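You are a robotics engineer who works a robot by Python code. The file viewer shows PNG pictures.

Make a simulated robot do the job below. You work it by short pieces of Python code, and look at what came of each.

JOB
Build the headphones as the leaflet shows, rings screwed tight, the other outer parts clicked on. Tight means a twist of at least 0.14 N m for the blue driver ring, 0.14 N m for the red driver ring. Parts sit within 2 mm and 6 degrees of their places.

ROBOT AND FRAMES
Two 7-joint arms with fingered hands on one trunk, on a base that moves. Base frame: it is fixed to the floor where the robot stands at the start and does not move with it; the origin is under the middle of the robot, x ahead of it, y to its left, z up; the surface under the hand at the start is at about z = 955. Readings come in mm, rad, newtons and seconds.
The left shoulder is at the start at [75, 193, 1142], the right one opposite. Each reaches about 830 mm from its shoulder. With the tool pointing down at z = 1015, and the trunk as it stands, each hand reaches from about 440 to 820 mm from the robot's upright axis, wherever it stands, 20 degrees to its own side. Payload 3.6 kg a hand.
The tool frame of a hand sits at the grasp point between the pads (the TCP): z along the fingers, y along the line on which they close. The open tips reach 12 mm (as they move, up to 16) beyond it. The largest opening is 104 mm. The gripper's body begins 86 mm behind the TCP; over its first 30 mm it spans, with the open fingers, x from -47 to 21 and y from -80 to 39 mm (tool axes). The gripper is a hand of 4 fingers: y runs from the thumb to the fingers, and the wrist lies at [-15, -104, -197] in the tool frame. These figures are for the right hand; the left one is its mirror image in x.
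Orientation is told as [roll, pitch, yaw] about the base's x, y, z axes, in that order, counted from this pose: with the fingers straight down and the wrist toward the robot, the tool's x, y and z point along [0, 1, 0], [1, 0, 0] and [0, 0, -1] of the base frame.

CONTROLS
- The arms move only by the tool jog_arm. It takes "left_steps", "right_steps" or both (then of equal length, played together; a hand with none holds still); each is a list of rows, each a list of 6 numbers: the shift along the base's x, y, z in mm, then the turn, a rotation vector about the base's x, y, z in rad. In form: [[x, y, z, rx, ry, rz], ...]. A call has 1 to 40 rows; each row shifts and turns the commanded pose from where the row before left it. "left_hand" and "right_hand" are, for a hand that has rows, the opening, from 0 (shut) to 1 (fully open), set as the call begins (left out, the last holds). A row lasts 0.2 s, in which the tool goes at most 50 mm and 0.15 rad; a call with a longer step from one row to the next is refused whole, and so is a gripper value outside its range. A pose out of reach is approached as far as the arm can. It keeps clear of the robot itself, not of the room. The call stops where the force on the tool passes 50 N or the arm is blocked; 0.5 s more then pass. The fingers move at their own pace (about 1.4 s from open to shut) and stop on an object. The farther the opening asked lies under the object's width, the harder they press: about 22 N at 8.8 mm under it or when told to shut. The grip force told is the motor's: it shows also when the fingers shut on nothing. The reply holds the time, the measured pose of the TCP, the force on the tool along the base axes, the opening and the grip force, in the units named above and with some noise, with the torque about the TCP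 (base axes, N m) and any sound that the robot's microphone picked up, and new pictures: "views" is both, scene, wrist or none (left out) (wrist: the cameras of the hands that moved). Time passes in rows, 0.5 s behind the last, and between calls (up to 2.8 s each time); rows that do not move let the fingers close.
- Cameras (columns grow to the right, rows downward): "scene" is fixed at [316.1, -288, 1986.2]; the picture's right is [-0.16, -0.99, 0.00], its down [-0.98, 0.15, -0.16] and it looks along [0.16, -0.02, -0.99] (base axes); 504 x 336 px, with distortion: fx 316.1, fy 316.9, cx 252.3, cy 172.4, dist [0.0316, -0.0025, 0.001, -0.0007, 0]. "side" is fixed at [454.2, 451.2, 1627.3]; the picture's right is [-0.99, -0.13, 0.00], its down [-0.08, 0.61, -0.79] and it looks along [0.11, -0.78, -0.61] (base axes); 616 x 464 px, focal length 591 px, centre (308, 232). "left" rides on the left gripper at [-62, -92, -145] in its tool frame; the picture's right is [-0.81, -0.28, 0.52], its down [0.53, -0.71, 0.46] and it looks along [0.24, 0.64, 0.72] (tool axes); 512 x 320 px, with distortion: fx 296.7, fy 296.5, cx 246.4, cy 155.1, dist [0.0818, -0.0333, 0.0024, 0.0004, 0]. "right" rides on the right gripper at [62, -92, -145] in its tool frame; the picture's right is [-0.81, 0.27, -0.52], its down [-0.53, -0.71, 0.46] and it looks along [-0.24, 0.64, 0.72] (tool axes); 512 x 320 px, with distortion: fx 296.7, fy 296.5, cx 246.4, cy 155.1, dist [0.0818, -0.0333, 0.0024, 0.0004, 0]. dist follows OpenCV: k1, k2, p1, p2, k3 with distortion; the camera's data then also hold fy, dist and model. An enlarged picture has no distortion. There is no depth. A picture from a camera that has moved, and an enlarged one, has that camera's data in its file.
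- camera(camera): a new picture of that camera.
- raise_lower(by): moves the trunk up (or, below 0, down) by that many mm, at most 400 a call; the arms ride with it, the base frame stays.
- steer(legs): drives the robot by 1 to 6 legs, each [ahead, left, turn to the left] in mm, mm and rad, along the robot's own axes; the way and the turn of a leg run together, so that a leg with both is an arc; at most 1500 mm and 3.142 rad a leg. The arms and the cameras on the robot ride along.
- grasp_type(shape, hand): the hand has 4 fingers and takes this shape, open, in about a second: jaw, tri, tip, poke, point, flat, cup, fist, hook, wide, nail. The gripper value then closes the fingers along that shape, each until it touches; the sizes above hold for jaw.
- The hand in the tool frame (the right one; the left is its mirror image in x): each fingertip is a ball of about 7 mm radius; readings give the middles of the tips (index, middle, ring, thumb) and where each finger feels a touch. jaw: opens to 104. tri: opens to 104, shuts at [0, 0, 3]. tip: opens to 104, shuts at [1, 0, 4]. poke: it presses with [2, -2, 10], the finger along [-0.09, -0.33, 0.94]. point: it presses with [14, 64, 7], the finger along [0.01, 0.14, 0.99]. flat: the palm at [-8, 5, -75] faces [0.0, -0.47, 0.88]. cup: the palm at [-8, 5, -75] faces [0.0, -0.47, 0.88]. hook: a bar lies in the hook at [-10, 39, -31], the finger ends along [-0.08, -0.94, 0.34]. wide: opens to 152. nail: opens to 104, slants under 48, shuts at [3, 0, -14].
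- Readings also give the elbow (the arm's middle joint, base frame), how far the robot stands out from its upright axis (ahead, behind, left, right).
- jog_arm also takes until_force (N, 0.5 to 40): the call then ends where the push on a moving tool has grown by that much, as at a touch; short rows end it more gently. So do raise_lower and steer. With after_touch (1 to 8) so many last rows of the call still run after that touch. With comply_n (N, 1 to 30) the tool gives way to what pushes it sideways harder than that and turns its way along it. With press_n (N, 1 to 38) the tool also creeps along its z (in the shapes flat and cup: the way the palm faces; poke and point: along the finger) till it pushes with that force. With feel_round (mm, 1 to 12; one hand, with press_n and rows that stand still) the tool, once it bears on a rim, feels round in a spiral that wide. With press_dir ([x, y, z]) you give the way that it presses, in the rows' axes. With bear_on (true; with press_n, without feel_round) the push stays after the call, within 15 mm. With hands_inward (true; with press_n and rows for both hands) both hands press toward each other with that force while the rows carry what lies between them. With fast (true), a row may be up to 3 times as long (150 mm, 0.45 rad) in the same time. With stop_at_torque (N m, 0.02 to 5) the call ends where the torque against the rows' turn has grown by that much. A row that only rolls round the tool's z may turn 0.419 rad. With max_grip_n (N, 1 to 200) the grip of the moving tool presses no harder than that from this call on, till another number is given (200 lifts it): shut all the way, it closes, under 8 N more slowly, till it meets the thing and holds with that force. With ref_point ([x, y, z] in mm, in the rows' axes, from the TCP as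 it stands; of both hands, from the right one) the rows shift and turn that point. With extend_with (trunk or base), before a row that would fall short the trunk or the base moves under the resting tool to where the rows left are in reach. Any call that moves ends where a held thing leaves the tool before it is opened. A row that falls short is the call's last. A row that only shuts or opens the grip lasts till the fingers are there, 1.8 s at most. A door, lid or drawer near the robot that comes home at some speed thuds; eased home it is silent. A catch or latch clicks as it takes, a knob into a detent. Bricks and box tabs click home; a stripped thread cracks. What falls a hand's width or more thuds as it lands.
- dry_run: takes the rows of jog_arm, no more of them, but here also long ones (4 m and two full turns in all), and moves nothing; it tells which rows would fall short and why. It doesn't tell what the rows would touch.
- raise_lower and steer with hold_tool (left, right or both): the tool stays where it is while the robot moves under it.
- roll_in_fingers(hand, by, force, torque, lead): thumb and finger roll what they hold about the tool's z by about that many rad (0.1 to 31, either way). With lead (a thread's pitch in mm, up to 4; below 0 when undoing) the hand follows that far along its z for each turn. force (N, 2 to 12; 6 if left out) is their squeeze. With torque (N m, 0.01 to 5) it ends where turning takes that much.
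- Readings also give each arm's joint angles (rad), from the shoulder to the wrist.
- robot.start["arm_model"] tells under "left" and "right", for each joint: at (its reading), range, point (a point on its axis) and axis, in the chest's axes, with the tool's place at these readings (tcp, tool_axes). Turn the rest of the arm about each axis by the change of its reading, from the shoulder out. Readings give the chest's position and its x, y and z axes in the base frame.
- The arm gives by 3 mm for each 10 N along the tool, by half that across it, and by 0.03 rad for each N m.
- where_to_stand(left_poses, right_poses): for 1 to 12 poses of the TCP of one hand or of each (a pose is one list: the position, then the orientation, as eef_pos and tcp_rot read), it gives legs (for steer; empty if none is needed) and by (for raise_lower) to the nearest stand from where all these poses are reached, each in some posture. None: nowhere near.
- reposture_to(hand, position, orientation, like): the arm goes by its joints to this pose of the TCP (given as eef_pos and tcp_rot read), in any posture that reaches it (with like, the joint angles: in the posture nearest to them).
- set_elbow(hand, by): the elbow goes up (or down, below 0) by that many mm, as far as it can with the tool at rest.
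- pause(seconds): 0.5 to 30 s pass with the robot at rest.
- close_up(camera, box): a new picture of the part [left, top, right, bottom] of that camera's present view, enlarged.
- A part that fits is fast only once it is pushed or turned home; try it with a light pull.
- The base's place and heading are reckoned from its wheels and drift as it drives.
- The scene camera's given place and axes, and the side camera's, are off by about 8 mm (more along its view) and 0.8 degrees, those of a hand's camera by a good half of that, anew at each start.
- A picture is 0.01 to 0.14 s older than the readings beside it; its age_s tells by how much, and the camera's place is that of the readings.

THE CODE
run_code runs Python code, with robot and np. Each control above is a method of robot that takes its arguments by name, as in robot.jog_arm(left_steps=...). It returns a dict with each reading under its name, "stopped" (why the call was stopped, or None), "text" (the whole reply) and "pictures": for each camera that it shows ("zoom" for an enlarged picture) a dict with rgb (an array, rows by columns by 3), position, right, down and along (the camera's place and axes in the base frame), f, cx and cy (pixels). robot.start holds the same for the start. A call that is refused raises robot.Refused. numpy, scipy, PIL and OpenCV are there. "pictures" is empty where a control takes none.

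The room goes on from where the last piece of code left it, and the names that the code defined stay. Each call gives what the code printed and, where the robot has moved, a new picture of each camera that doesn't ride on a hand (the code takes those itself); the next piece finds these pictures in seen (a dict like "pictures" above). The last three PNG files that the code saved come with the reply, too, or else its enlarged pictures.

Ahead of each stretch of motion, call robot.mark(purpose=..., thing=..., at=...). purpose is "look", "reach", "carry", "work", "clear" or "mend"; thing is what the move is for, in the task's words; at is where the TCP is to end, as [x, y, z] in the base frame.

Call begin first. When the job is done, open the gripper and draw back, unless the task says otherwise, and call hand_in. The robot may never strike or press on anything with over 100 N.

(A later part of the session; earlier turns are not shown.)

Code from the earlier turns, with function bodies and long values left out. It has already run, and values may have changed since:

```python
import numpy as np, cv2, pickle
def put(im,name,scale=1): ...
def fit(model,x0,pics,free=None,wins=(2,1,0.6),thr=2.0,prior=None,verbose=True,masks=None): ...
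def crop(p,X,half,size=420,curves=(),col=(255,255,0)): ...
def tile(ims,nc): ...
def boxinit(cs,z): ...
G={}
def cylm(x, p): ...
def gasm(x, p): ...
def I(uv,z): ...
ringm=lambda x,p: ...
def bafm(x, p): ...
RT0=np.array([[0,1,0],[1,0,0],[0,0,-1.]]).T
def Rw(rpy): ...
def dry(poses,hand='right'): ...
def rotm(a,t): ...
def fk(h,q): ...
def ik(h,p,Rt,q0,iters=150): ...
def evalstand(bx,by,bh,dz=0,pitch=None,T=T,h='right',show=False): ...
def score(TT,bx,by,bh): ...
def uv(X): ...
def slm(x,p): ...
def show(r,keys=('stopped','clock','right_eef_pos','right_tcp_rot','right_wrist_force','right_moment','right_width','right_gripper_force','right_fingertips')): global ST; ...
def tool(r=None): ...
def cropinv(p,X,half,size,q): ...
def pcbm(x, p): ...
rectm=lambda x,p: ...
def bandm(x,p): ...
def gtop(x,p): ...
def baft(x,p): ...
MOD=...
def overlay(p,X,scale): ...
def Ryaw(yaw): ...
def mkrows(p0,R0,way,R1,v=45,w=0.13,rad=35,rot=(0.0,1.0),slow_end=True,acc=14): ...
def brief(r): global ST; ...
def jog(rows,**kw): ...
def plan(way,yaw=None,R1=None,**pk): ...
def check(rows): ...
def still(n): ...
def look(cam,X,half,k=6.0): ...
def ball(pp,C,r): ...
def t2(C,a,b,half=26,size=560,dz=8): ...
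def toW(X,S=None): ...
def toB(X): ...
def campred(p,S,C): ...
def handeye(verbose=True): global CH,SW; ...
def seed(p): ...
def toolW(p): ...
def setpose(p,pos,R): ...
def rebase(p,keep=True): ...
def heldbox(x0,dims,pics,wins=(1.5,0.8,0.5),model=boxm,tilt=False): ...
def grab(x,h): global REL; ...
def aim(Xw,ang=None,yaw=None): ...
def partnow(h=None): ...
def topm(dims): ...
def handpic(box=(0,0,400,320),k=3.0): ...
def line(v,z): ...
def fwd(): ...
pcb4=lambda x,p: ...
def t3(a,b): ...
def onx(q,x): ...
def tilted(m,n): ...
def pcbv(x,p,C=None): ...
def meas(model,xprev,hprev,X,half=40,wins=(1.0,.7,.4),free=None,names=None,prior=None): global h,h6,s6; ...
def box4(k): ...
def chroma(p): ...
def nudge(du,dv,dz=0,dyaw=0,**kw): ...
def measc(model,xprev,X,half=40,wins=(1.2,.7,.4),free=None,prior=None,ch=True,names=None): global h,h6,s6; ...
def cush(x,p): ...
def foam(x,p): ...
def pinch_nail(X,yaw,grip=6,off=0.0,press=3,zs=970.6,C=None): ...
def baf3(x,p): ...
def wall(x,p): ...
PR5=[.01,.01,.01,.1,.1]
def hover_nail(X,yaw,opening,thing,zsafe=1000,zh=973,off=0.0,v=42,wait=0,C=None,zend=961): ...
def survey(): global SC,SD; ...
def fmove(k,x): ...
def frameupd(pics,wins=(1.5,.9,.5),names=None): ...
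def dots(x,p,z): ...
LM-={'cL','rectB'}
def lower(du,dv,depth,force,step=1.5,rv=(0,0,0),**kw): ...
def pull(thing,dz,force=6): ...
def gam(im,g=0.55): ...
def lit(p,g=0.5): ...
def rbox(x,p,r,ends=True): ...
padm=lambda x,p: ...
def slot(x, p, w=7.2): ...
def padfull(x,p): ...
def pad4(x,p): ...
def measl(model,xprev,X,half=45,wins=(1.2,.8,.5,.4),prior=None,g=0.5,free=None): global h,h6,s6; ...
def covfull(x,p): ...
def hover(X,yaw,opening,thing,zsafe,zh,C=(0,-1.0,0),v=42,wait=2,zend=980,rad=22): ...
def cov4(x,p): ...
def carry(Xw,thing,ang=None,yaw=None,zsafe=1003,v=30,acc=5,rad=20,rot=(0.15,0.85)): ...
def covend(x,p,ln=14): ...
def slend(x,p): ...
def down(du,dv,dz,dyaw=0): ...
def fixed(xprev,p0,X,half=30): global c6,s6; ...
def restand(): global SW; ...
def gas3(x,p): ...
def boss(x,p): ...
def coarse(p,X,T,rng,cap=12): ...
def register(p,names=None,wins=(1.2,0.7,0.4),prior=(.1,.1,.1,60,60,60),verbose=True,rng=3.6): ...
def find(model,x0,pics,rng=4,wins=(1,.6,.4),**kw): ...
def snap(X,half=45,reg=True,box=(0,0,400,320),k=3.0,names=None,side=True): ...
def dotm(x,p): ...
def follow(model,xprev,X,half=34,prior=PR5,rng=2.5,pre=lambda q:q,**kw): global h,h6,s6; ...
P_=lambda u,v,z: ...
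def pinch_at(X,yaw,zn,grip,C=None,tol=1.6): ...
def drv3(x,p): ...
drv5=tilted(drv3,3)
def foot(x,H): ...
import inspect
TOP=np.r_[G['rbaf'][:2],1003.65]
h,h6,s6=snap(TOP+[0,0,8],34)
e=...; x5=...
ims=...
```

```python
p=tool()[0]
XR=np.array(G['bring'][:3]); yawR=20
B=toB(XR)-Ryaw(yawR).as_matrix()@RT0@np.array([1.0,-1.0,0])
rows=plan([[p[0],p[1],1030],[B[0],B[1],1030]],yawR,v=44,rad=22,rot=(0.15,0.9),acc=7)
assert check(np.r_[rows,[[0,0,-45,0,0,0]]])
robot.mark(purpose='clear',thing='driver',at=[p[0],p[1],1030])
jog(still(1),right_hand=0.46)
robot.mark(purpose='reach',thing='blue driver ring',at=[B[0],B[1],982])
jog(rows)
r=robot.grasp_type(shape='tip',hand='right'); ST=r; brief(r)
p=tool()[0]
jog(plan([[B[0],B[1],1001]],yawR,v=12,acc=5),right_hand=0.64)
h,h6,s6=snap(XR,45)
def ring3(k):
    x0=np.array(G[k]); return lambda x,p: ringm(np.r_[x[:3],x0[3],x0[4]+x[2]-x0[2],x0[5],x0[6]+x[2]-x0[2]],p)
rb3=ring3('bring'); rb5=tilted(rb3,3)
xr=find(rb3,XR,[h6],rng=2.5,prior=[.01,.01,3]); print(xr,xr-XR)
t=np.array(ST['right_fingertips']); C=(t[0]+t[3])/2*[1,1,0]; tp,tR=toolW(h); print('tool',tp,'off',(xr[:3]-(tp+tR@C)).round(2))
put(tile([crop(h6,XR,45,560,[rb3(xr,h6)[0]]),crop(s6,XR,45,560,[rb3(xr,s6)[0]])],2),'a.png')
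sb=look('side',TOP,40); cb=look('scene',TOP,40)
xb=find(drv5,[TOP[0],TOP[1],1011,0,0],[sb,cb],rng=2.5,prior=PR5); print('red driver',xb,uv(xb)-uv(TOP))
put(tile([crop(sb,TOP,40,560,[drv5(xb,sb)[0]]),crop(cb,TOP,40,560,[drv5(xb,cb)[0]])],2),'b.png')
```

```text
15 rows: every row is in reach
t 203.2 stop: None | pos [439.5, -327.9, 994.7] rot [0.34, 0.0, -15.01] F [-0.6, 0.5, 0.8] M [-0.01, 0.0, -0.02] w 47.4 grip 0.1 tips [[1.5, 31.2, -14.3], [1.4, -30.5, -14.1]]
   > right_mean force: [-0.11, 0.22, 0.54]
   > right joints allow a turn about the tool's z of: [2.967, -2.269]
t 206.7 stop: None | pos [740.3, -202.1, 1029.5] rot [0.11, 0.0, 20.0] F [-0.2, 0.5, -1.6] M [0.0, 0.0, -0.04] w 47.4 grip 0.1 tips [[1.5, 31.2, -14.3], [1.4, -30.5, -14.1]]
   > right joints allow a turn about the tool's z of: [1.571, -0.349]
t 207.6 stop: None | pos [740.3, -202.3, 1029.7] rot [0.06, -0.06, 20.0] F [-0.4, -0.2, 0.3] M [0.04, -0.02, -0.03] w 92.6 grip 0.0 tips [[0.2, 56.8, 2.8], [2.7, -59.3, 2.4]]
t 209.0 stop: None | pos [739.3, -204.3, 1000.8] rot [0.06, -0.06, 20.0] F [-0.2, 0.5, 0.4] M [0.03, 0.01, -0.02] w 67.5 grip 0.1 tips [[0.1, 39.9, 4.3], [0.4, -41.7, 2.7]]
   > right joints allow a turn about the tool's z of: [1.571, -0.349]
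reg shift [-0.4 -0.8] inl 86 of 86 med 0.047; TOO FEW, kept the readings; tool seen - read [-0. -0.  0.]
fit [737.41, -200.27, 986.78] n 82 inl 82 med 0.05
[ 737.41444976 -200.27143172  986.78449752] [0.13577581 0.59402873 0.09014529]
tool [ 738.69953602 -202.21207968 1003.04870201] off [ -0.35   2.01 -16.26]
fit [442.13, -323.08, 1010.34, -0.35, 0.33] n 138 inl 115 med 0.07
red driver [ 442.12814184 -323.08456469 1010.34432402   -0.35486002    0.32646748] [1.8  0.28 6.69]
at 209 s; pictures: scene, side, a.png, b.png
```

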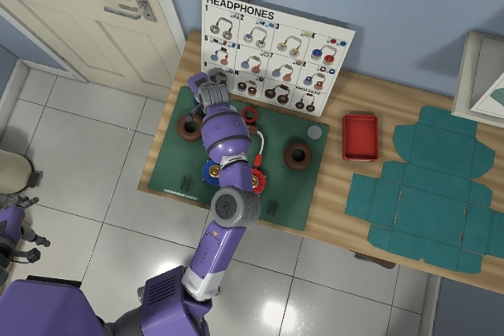

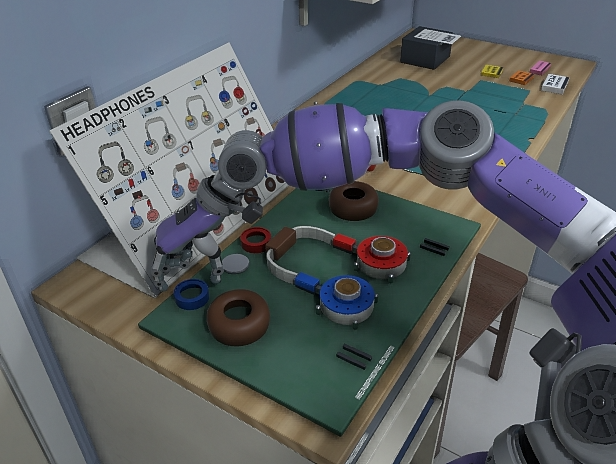

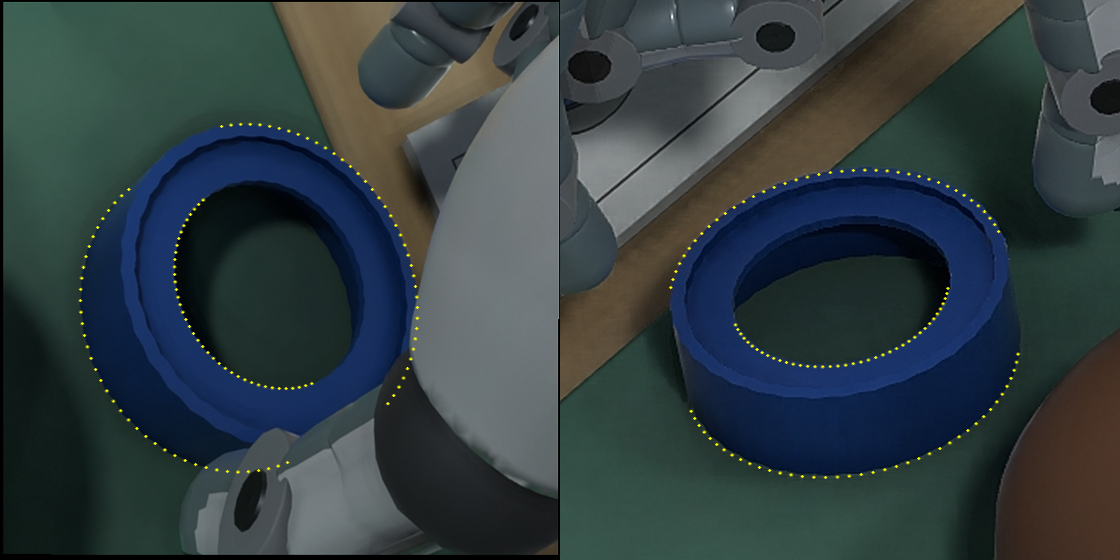

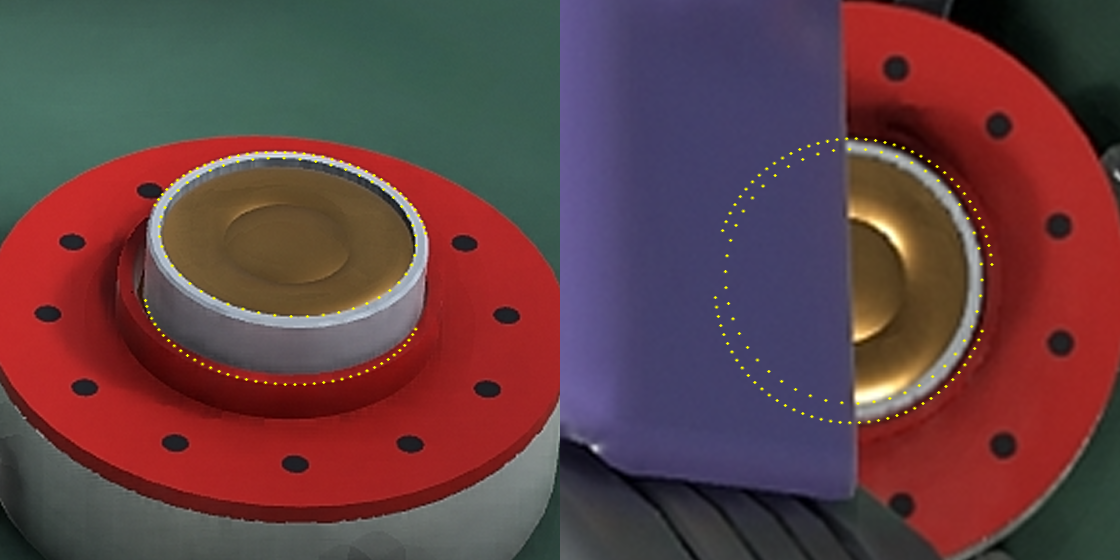

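```python
LM.discard('bring')
ok=pinch_at(xr,yawR,983.9+6.8,9)
h,h6,s6=snap(XR,45)
x5=find(rb5,[*xr[:3],0,0],[h6],rng=2.5,prior=[.01,.01,3,.3,.3]); print(x5); grab(x5[:3],h)
put(tile([crop(h6,XR,45,560,[rb5(x5,h6)[0]]),crop(s6,XR,45,560,[rb5(x5,s6)[0]])],2),'a.png')
```

```text
correction [-0.35  2.01] gap 19.1
t 210.6 stop: None | pos [738.2, -201.9, 981.1] rot [-0.23, 0.29, 20.0] F [0.5, 0.3, -0.1] M [0.0, 0.0, -0.02] w 67.6 grip 0.0 tips [[0.1, 39.9, 4.3], [0.4, -41.7, 2.7]]
   > right joints allow a turn about the tool's z of: [1.571, -0.524]
t 212.1 stop: None | pos [738.2, -202.0, 981.5] rot [-0.23, 0.17, 20.0] F [-0.4, 0.5, -0.5] M [-0.04, -0.04, 0.01] w 47.4 grip 8.7 tips [[0.9, 30.4, 4.0], [-0.2, -33.5, 3.0]]
   > right_mean force: [-0.1, -0.1, 0.13]
   > right_touch: [[1.3, 26.6, 4.2], -, -, [-0.3, -28.3, 3.1]]
   > right joints allow a turn about the tool's z of: [1.571, -0.524]
numpy/_core/fromnumeric.py:3860: RuntimeWarning: Mean of empty slice.
  return _methods._mean(a, axis=axis, dtype=dtype,
numpy/_core/_methods.py:144: RuntimeWarning: invalid value encountered in scalar divide
  ret = ret.dtype.type(ret / rcount)
reg shift [-3.6 -3.6] inl 0 of 0 med nan; TOO FEW, kept the readings; tool seen - read [-0.  0.  0.]
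fit [736.25, -199.96, 987.58, -0.18, 0.14] n 70 inl 70 med 0.05
[ 736.24724248 -199.96443763  987.58017594   -0.17936611    0.13811291]
in tool [ 0.43 -1.28 -3.72] 0
at 212 s; pictures: scene, side, a.png
```

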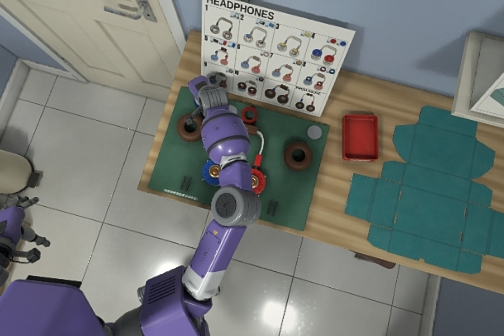

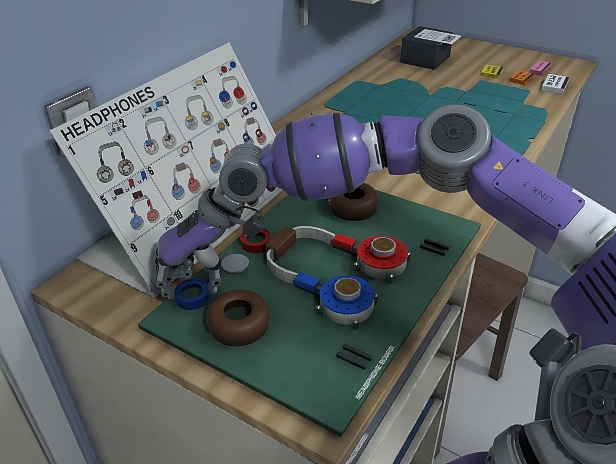

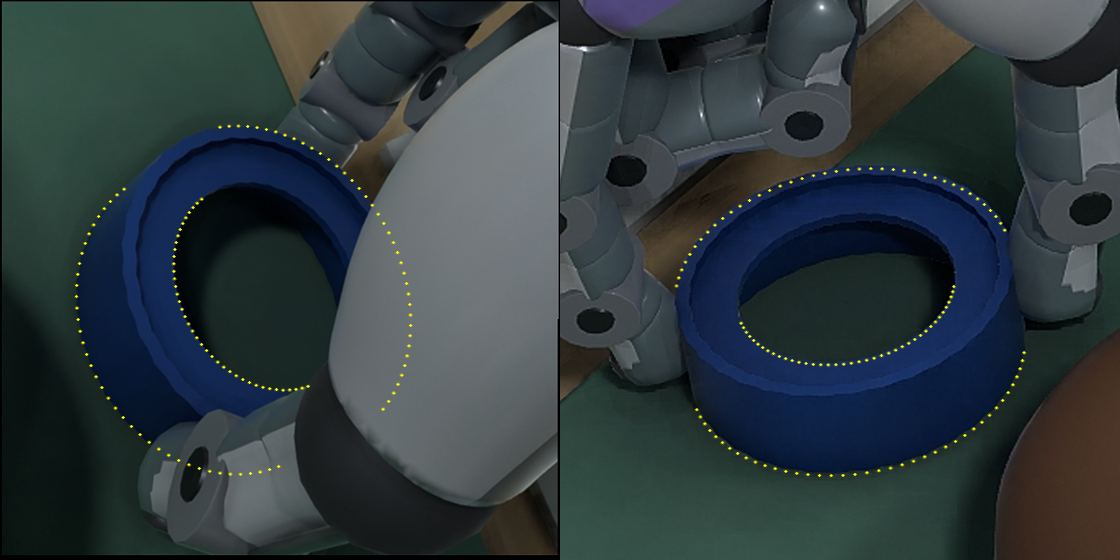

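```python
TOP=np.r_[G['bbaf'][:2],1003.5]; HR=16.6
carry(TOP+[0,0,HR+6.5],'blue driver ring',yaw=0,zsafe=1038,v=32)
h,h6,s6=snap(TOP+[0,0,12],40)
x5=find(rb5,[*partnow(h)[:3],0,0],[h6,s6],rng=3,prior=PR5); e=uv(foot(x5,HR))-uv(TOP); print(x5.round(2),e); grab(x5[:3],h)
put(tile([crop(h6,TOP+[0,0,12],40,560,[rb5(x5,h6)[0]]),crop(s6,TOP+[0,0,12],40,560,[rb5(x5,s6)[0]])],2),'a.png')
```

```text
16 rows: every row is in reach
t 215.6 stop: None | pos [491.9, -215.5, 1019.4] rot [0.06, 0.06, 0.11] F [0.1, -0.2, -0.3] M [0.02, -0.02, -0.03] w 47.0 grip 9.2 tips [[0.9, 30.4, 4.0], [-1.1, -33.2, 3.2]]
   > right_touch: [[0.7, 26.2, 4.2], -, -, [-0.6, -28.1, 2.6]]
   > right joints allow a turn about the tool's z of: [2.618, -2.094]
reg shift [-1.   0.6] inl 254 of 277 med 0.054; tool seen - read [ 1.03 -0.64  0.27]
fit [492.33, -214.21, 1026.4, -0.19, -0.2] n 168 inl 165 med 0.06
[ 492.33 -214.21 1026.4    -0.19   -0.2 ] [1.1  0.39 6.3 ]
in tool [ 0.07 -1.47 -4.45] 0
at 216 s; pictures: scene, side, a.png
```

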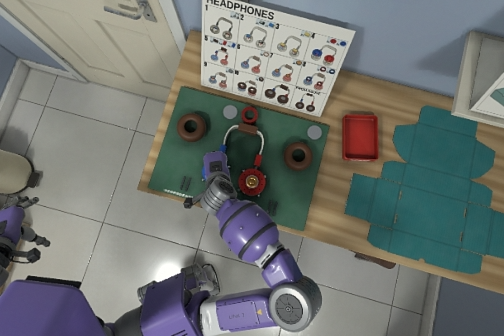

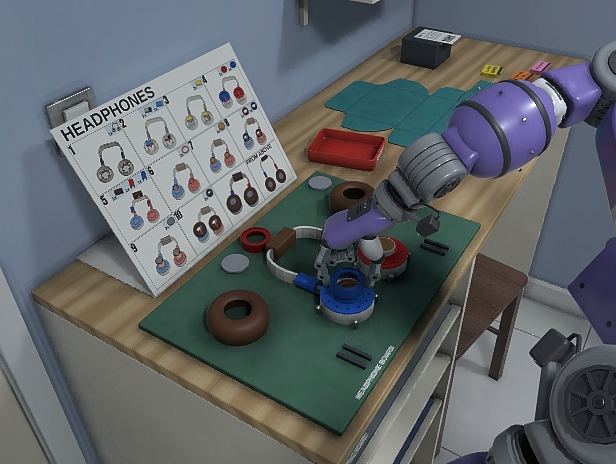

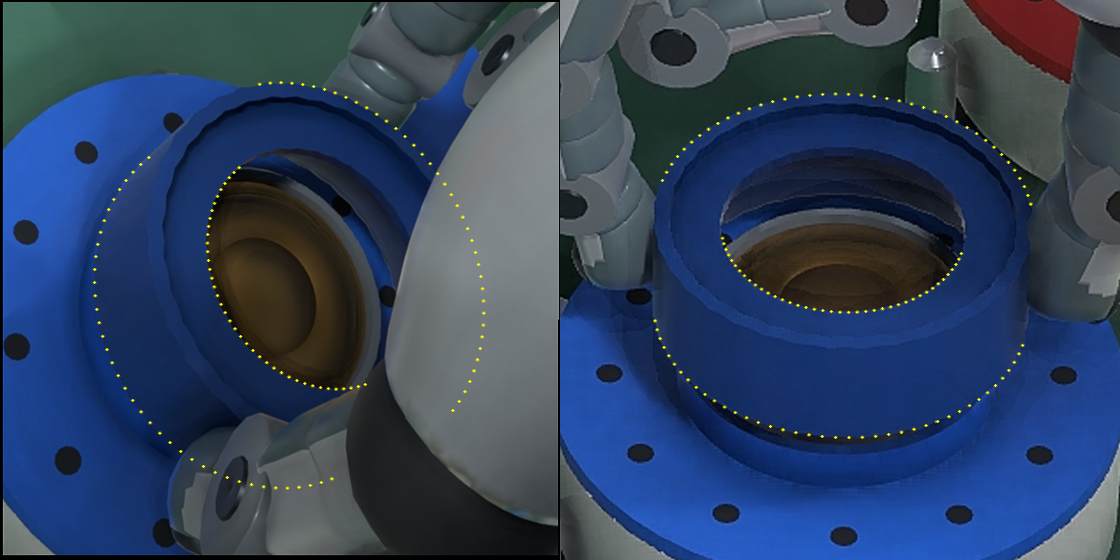

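```python
down(-e[0]*.8,-e[1]*.8,-4.5)
x5=follow(rb5,x5,TOP+[0,0,10],40); e=uv(foot(x5,HR))-uv(TOP); print(x5.round(2),e)
put(tile([crop(h6,TOP+[0,0,10],40,560,[rb5(x5,h6)[0]]),crop(s6,TOP+[0,0,10],40,560,[rb5(x5,s6)[0]])],2),'a.png')
```

```text
t 216.5 stop: None | pos [492.5, -213.8, 1015.7] rot [0.06, 0.17, 0.11] F [0.1, -0.1, -0.5] M [-0.03, -0.02, 0.0] w 47.0 grip 8.9 tips [[0.9, 30.4, 4.0], [-1.1, -33.2, 3.2]]
   > right_touch: [[0.5, 26.1, 3.9], -, -, [-0.7, -27.9, 2.2]]
   > right joints allow a turn about the tool's z of: [2.618, -2.094]
reg shift [-1.  -0.4] inl 234 of 257 med 0.071; tool seen - read [ 0.4  -1.04 -0.15]
moved [-1.16 -0.57 -4.1 ]
fit [492.27, -212.94, 1022.32, -0.43, -0.34] n 171 inl 171 med 0.04
[ 492.27 -212.94 1022.32   -0.43   -0.34] [ 0.02 -0.26  2.22]
at 217 s; pictures: scene, side, a.png
```

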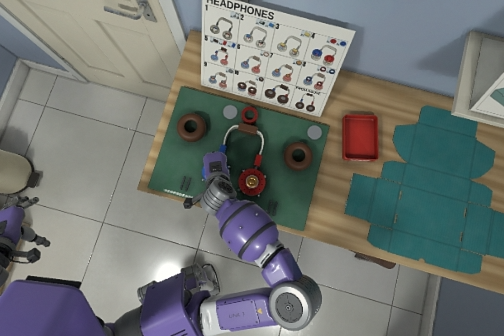

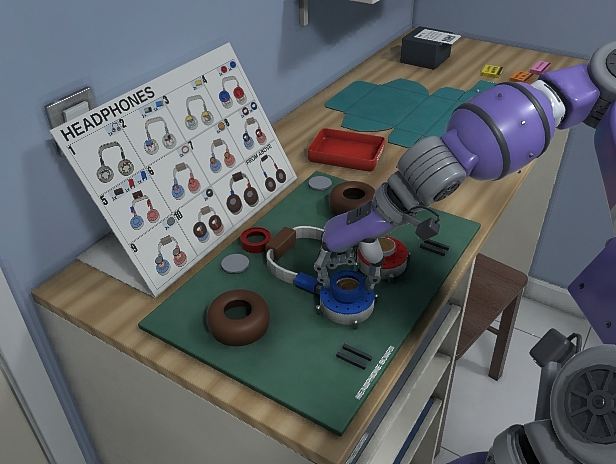

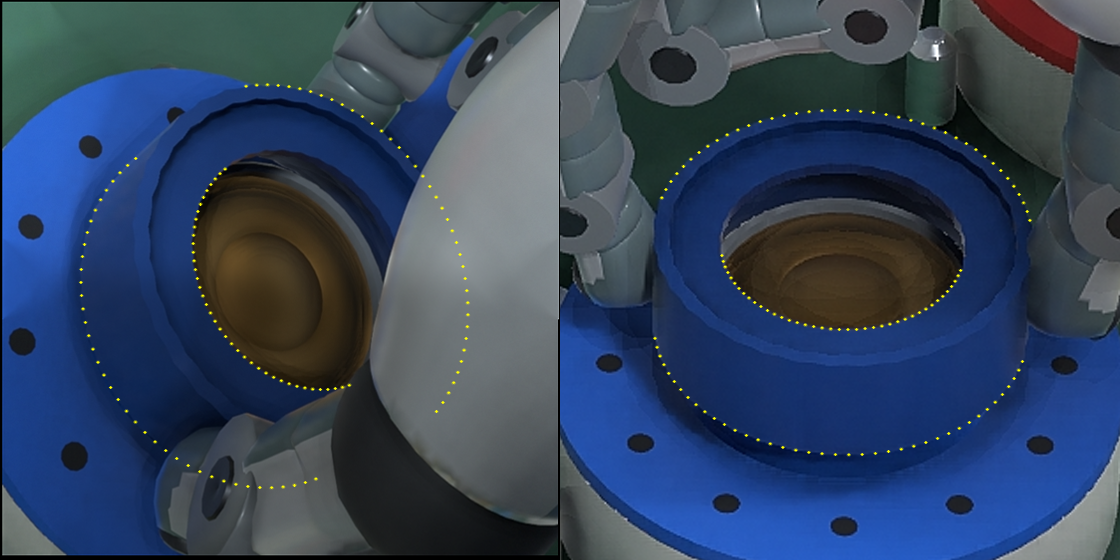

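```python
lower(0,0,9,3,step=1.3)
x5=follow(rb5,x5,TOP+[0,0,8],40); e=uv(foot(x5,HR))-uv(TOP); print(x5.round(2),e)
put(tile([crop(h6,TOP+[0,0,8],40,560,[rb5(x5,h6)[0]]),crop(s6,TOP+[0,0,8],40,560,[rb5(x5,s6)[0]])],2),'a.png')
```

```text
t 218.4 stop: stopped in row 7 (right hand): the force on the tool changed by as much as was asked; the commanded pose now lies on the row's line, as far along as the tool got | pos [493.0, -214.2, 1013.9] rot [0.06, 0.17, 0.11] F [-0.9, 0.7, 0.8] M [0.0, 0.01, -0.04] w 46.7 grip 8.8 tips [[0.9, 30.4, 4.0], [0.4, -33.5, 3.1]]
   > right_touch: [[0.7, 24.8, 4.1], -, -, [0.0, -27.7, 3.3]]
   > right joints allow a turn about the tool's z of: [2.618, -2.094]
   > stopped in row 7 (right hand): the force on the tool changed by as much as was asked; the commanded pose now lies on the row's line, as far along as the tool got
reg shift [-0.4 -0.6] inl 202 of 224 med 0.103; tool seen - read [-0.11 -0.92 -0.32]
moved [ 0.27  0.11 -1.96]
fit [492.75, -213.05, 1019.33, 0.04, -0.21] n 146 inl 145 med 0.05
[ 492.75 -213.05 1019.33    0.04   -0.21] [-0.12  0.36 -0.77]
at 218 s; pictures: scene, side, a.png
```

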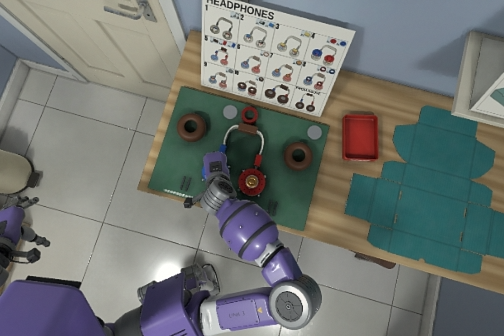

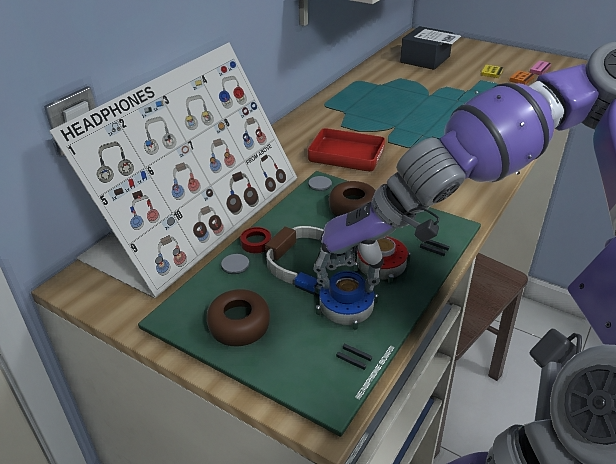

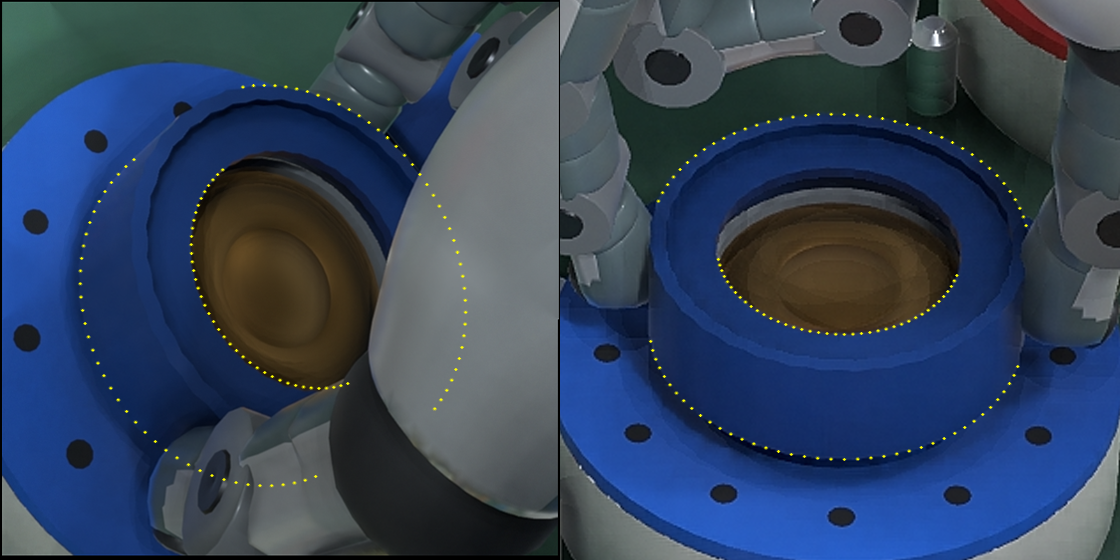

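```python
p=tool()[0]
robot.mark(purpose='work',thing='blue driver ring',at=[p[0],p[1],p[2]-4.5])
r=robot.roll_in_fingers(hand='right',by=4.0,force=7,torque=0.2,lead=2.0); show(r)
xprev=x5.copy()
h,h6,s6=snap(TOP+[0,0,8],40)
x5=find(rb5,xprev-[0,0,1,0,0],[h6,s6],rng=3,prior=PR5); e=uv(foot(x5,HR))-uv(TOP); print(x5.round(2),e)
put(tile([crop(h6,TOP+[0,0,8],40,560,[rb5(x5,h6)[0]]),crop(s6,TOP+[0,0,8],40,560,[rb5(x5,s6)[0]])],2),'a.png')
```

```text
clock: 233.1
left_eef_pos: [407.3, 239.5, 1142.4]
left_tcp_rot: [0.0, 0.001, 0.238]
left_wrist_force: [0.2, 0.0, 0.0]
left_moment: [0.04, 0.0, -0.01]
left_width: 103.6
left_gripper_force: 0.1
left_shape: jaw
left_fingertips: [[-6.5, 58.3, 2.3], [11.5, 58.7, 3.6], [28.2, 60.5, -0.7], [0.1, -59.4, 2.7]]
left_joint angles: [2.555, 0.623, -1.332, 2.121, 1.506, -1.759, 1.475]
left_elbow: [224.3, 497.6, 1261.2]
right_eef_pos: [492.2, -213.6, 1010.3]
right_tcp_rot: [0.001, 0.003, 0.002]
right_wrist_force: [0.2, 0.3, -0.2]
right_moment: [-0.05, 0.01, -0.02]
right_width: 65.5
right_gripper_force: 0.0
right_shape: tip
right_fingertips: [[5.6, 33.6, 4.0], [-9.0, -2.6, -51.3], [-26.3, -5.1, -59.0], [-5.5, -36.4, 3.7]]
right_joint angles: [0.993, 2.098, -0.524, 2.251, 1.445, -0.799, 0.873]
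right_elbow: [145.7, -369.3, 1279.0]
trunk travel left (down, up): [-373.0, 164.0]
robot x, y, heading: [1.0, 82.2, 0.242]
stands out: [509.0, 267.0, 418.0, 544.0]
chest position: [56.7, 95.0, 1149.7]
chest axes: [[0.8393, 0.2044, -0.5038], [-0.2366, 0.9716, 0.0], [0.4895, 0.1192, 0.8638]]
fingers rolled: 3.979
strokes: 7
reg shift [-3.2  0. ] inl 169 of 216 med 0.093; tool seen - read [ 1.03 -2.51  2.41]
fit [492.18, -211.96, 1017.55, 0.01, -0.15] n 118 inl 114 med 0.04
[ 492.18 -211.96 1017.55    0.01   -0.15] [-0.9  -0.63 -2.55]
at 233 s; pictures: scene, side, a.png
```

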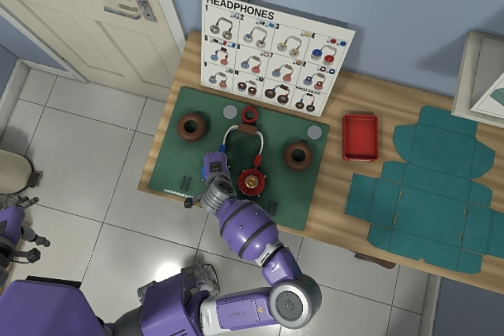

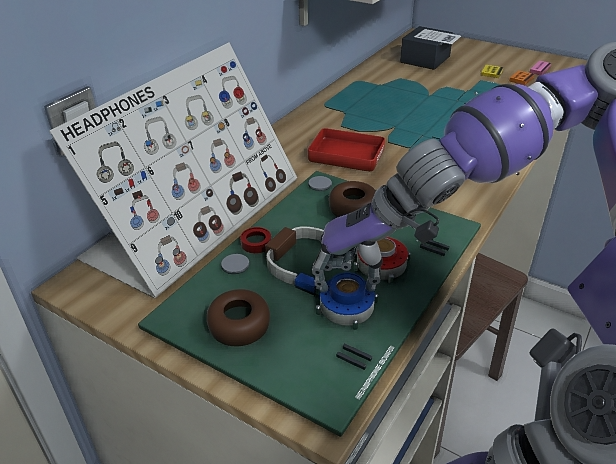

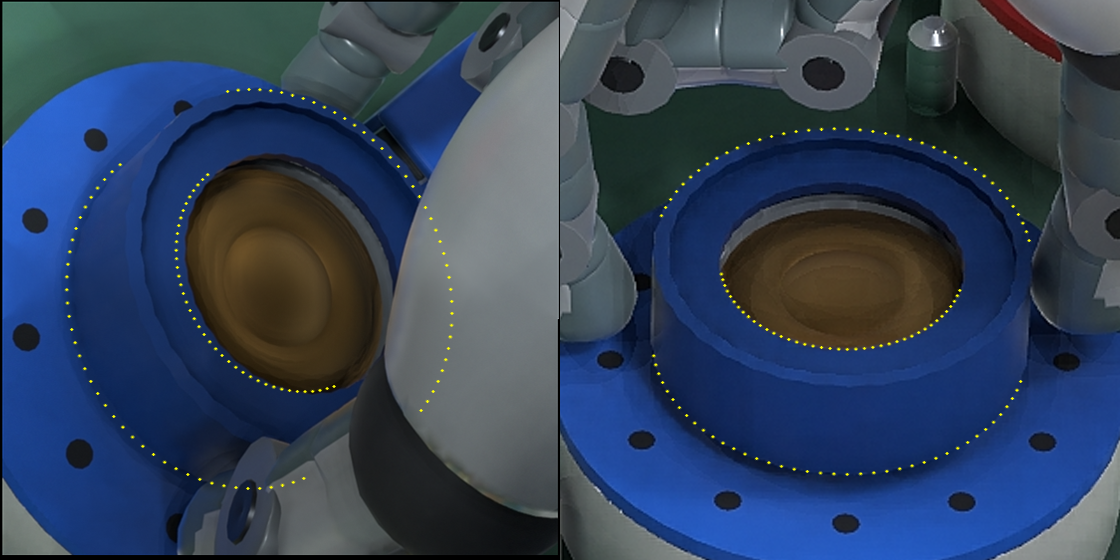

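```python
LM.discard('bbaf')
def ringz(m5,TOP,z0):
    global h,h6,s6,x5,e
    h,h6,s6=snap(TOP+[0,0,8],40)
    f1=lambda x,p:m5([TOP[0],TOP[1],x[0],0,0],p)
    xs=fit(f1,[z0],[s6],wins=(2,1,.5))
    x5=find(m5,[TOP[0],TOP[1],xs[0],0,0],[h6,s6],rng=1.5,prior=PR5); e=uv(foot(x5,HR))-uv(TOP); print('top by side only',xs.round(2),'both',x5.round(2),e)
    put(tile([crop(h6,TOP+[0,0,8],40,560,[m5(x5,h6)[0]]),crop(s6,TOP+[0,0,8],40,560,[m5(x5,s6)[0]])],2),'a.png')
    return xs[0]
zr=ringz(rb5,TOP,1017)
print(toolW(h)[0],toW(tool()[0]))
```

```text
reg shift [-3.   0.6] inl 183 of 210 med 0.071; tool seen - read [ 1.12 -2.44  2.21]
fit [1016.48] n 95 inl 94 med 0.06
fit [492.18, -211.9, 1017.6, 0.03, -0.16] n 120 inl 118 med 0.04
top by side only [1016.48] both [ 492.18 -211.9  1017.6     0.03   -0.16] [-0.95 -0.64 -2.5 ]
[ 494.17618332 -214.20546878 1014.84026121] [ 493.05851962 -211.76310002 1012.62977073]
at 233 s; pictures: a.png
```

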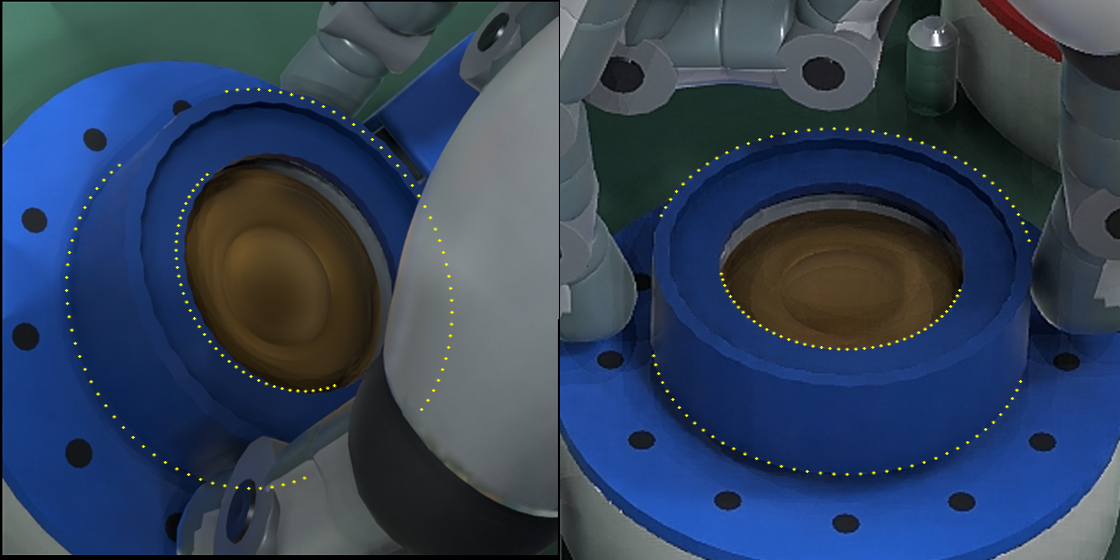

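```python
survey()
frameupd([SC,SD])
TOP=np.r_[G['bbaf'][:2],1003.5]
zr=ringz(rb5,TOP,1017)
put(tile([crop(SD,TOP,60,560,[MOD['bdots'](G['bdots'],SD)[0]]),crop(h,TOP,60,560,[MOD['bdots'](G['bdots'],h)[0],MOD['bcov'](G['bcov'],h)[0]])],2),'b.png')
```

```text
fit [-0.25, 1.42, -0.01] n 747 inl 682 med 0.09
cups at [-60.57  -0.17] [58.52 -0.49] angle -24.69
reg shift [-2.2  0.4] inl 210 of 221 med 0.052; tool seen - read [ 1.43 -1.59  0.82]
fit [1017.83] n 102 inl 102 med 0.04
fit [492.12, -211.65, 1017.82, 0.06, -0.13] n 170 inl 170 med 0.05
top by side only [1017.83] both [ 492.12 -211.65 1017.82    0.06   -0.13] [ 0.01  0.02 -2.28]
at 233 s; pictures: a.png, b.png
```

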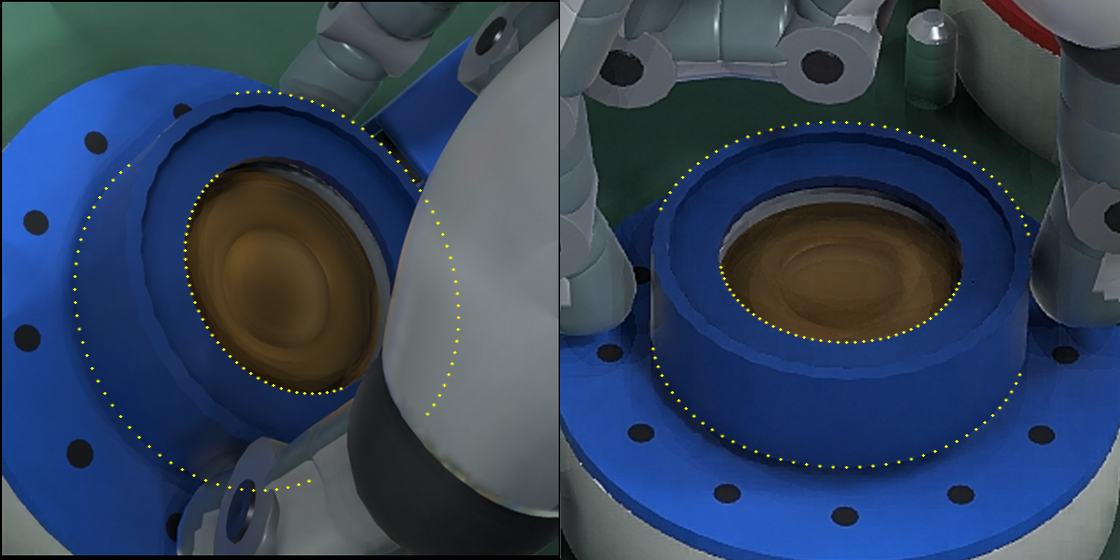

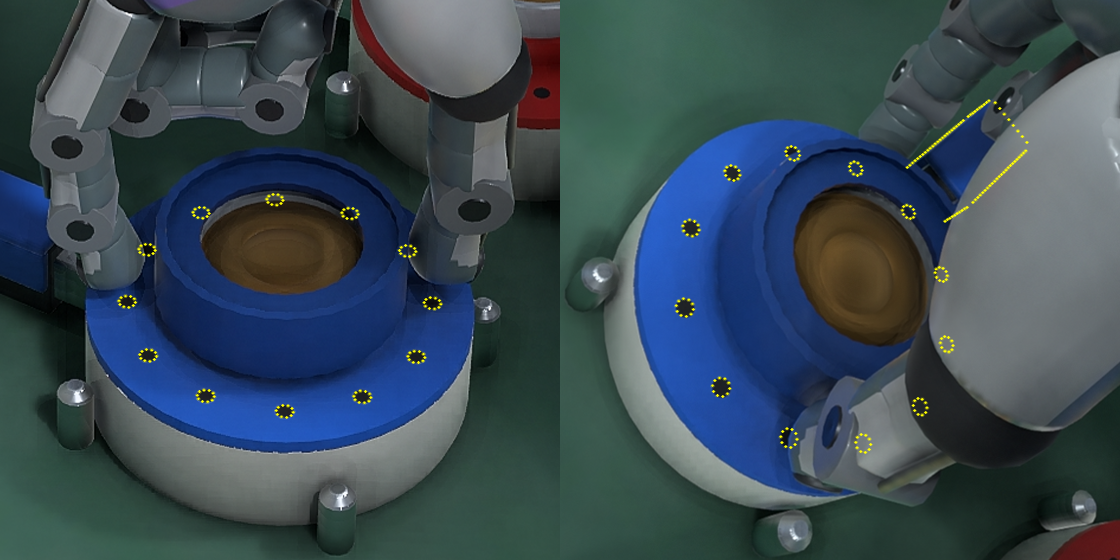

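```python
r=robot.roll_in_fingers(hand='right',by=13.0,force=7,torque=0.2,lead=2.0); show(r)
survey(); frameupd([SC,SD]); TOP=np.r_[G['bbaf'][:2],1003.5]
zr=ringz(rb5,TOP,1015)
```

```text
clock: 255.9
left_eef_pos: [407.2, 239.7, 1142.4]
left_tcp_rot: [0.0, 0.001, 0.238]
left_wrist_force: [-0.4, 0.4, 0.1]
left_mean force: [-0.08, 0.14, -0.15]
left_moment: [0.03, -0.02, 0.01]
left_width: 103.6
left_gripper_force: 0.1
left_shape: jaw
left_fingertips: [[-6.5, 58.3, 2.3], [11.5, 58.7, 3.6], [28.2, 60.5, -0.7], [0.1, -59.4, 2.7]]
left_joint angles: [2.555, 0.623, -1.332, 2.121, 1.506, -1.759, 1.475]
left_elbow: [224.3, 497.6, 1261.2]
right_eef_pos: [492.8, -213.5, 1009.5]
right_tcp_rot: [0.001, 0.003, 0.002]
right_wrist_force: [1.0, -0.2, 0.7]
right_mean force: [-0.06, 0.08, -0.09]
right_moment: [0.01, 0.03, -0.02]
right_width: 59.6
right_gripper_force: 0.1
right_shape: tip
right_fingertips: [[-1.2, 35.1, 3.5], [-9.0, -2.6, -51.3], [-25.7, -5.3, -58.1], [1.3, -38.1, 2.7]]
right_joint angles: [0.991, 2.096, -0.525, 2.251, 1.438, -0.798, 0.878]
right_elbow: [148.8, -366.5, 1281.1]
trunk travel left (down, up): [-373.0, 164.0]
robot x, y, heading: [1.0, 82.2, 0.242]
stands out: [509.0, 267.0, 418.0, 544.0]
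chest position: [56.7, 95.1, 1149.7]
chest axes: [[0.8393, 0.2044, -0.5038], [-0.2367, 0.9716, -0.0001], [0.4895, 0.1193, 0.8638]]
fingers rolled: 6.021
strokes: 10
stopped: the twist at the wrist rose to the torque asked for
fit [-0.03, 0.03, 0.01] n 679 inl 606 med 0.09
cups at [-60.58  -0.21] [58.51 -0.52] angle -24.68
reg shift [-1.2 -0.2] inl 119 of 146 med 0.107; tool seen - read [ 0.18 -1.39  0.89]
fit [1015.51] n 83 inl 83 med 0.04
fit [492.0, -211.84, 1015.16, 0.44, -0.26] n 126 inl 123 med 0.08
top by side only [1015.51] both [ 492.   -211.84 1015.16    0.44   -0.26] [ 0.29  0.14 -4.93]
at 256 s; pictures: scene, side, a.png
```

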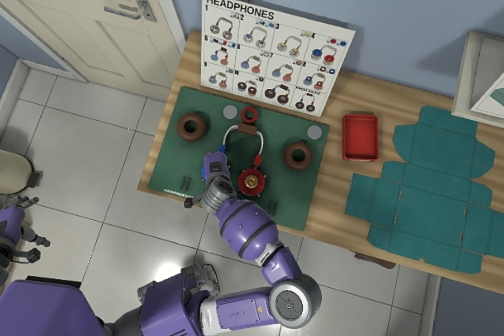

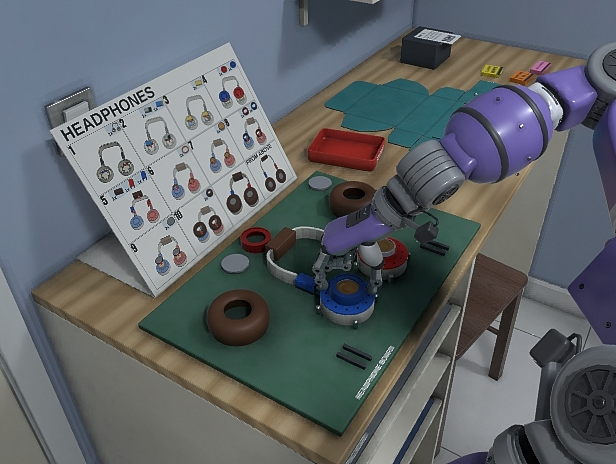

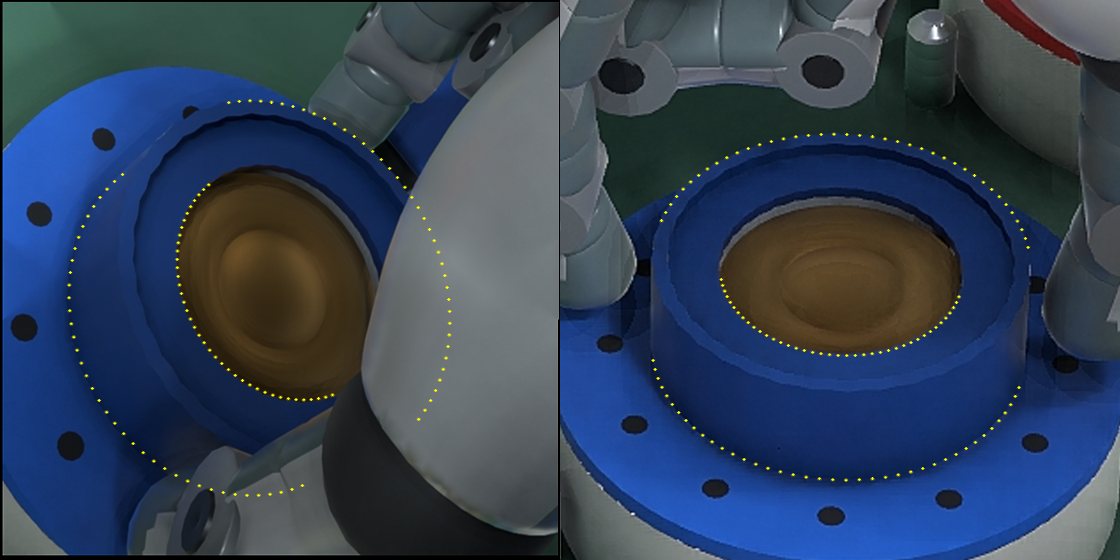

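```python
print(G['bdots'],G['rdots'])
for k in ['bdots','rdots']:
    g=np.array(G[k]); best=None
    for a in (-6,-3,0,3,6):
        f=lambda x,p:MOD[k](np.r_[x[0],x[1],g[2],x[2],g[4]],p)
        print(k,a,end=' '); x=fit(f,[g[0],g[1],g[3]+a],[SD,SC,h] if k=='bdots' else [SD,SC],wins=(1.2,.8,.5))
put(tile([crop(SD,TOP,60,560,[MOD['bdots'](G['bdots'],SD)[0]]),crop(h,TOP,60,560,[MOD['bdots'](G['bdots'],h)[0],MOD['bcov'](G['bcov'],h)[0]])],2),'b.png')
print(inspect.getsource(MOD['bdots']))
```

```text
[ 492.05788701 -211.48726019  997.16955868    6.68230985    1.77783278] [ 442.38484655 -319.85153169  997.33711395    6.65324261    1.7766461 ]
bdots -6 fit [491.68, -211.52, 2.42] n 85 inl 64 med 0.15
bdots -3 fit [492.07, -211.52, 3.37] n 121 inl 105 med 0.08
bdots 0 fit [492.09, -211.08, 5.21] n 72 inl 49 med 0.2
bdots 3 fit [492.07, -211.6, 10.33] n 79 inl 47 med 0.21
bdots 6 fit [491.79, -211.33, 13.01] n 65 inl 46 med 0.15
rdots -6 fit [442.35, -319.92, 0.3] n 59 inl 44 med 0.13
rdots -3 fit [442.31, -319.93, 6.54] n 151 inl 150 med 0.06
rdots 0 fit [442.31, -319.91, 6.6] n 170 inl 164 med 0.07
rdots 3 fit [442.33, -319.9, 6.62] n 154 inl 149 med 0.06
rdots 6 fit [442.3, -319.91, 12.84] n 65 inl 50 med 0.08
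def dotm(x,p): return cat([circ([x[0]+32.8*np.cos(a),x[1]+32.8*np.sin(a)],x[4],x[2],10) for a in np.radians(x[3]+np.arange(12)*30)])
at 256 s; pictures: b.png
```

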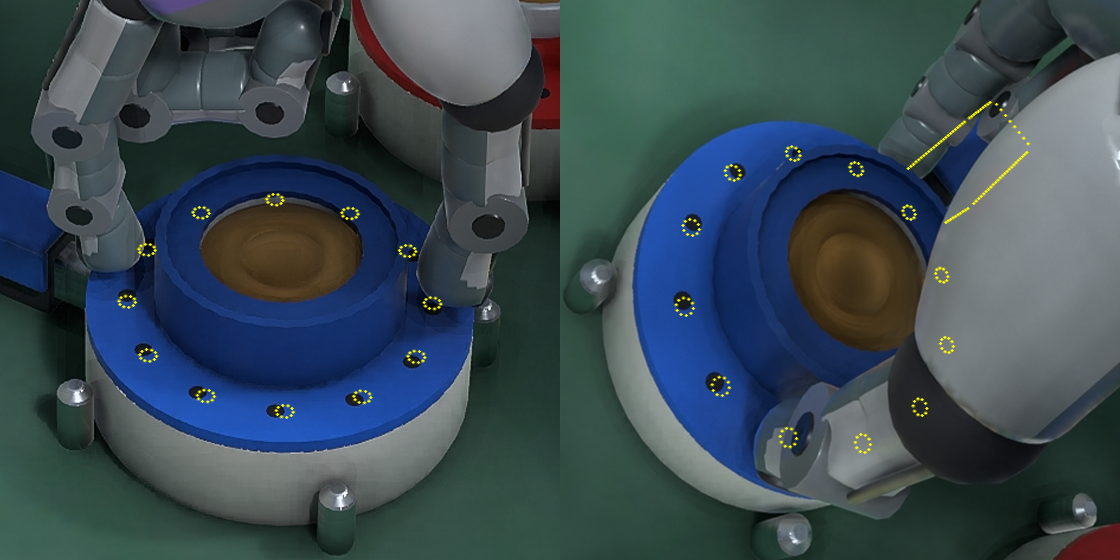

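```python
import linecache,re
keys=[k for k in linecache.cache if str(k).startswith('code')]
print(len(keys),keys[:3],keys[-3:])
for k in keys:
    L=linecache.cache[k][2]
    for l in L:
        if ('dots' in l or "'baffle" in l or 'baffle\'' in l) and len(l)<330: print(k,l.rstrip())
```

```text
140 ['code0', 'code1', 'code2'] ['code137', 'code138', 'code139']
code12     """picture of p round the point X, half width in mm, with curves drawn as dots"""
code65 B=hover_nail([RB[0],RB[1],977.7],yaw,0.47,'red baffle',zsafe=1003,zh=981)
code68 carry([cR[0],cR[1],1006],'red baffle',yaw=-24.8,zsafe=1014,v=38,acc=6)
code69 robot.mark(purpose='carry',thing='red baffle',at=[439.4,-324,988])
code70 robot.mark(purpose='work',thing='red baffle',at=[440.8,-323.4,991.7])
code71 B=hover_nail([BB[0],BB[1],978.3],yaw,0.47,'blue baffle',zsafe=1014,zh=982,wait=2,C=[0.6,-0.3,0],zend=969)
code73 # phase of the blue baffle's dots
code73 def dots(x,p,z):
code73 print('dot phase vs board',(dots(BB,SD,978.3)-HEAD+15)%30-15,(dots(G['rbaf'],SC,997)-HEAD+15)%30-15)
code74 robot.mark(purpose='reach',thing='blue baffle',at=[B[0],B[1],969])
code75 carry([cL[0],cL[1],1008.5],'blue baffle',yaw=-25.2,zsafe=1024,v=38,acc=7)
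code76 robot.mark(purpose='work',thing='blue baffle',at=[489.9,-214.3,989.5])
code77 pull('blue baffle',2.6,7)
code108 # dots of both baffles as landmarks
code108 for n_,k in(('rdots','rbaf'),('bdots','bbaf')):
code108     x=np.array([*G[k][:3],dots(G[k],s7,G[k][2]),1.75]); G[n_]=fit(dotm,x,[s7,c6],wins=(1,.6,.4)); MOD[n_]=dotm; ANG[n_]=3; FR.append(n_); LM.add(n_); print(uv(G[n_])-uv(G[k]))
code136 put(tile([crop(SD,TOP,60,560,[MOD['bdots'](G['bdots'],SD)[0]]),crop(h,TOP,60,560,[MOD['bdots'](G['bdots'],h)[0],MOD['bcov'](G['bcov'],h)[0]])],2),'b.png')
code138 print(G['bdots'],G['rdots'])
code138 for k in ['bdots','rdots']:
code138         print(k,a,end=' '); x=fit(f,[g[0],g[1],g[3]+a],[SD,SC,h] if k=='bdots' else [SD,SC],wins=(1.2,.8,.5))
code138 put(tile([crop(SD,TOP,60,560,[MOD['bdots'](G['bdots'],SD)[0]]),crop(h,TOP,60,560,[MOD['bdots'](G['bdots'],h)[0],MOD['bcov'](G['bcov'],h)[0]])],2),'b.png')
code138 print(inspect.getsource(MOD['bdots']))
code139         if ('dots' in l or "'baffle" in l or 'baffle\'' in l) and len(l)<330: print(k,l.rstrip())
at 256 s; pictures: none, as the robot has not moved
```

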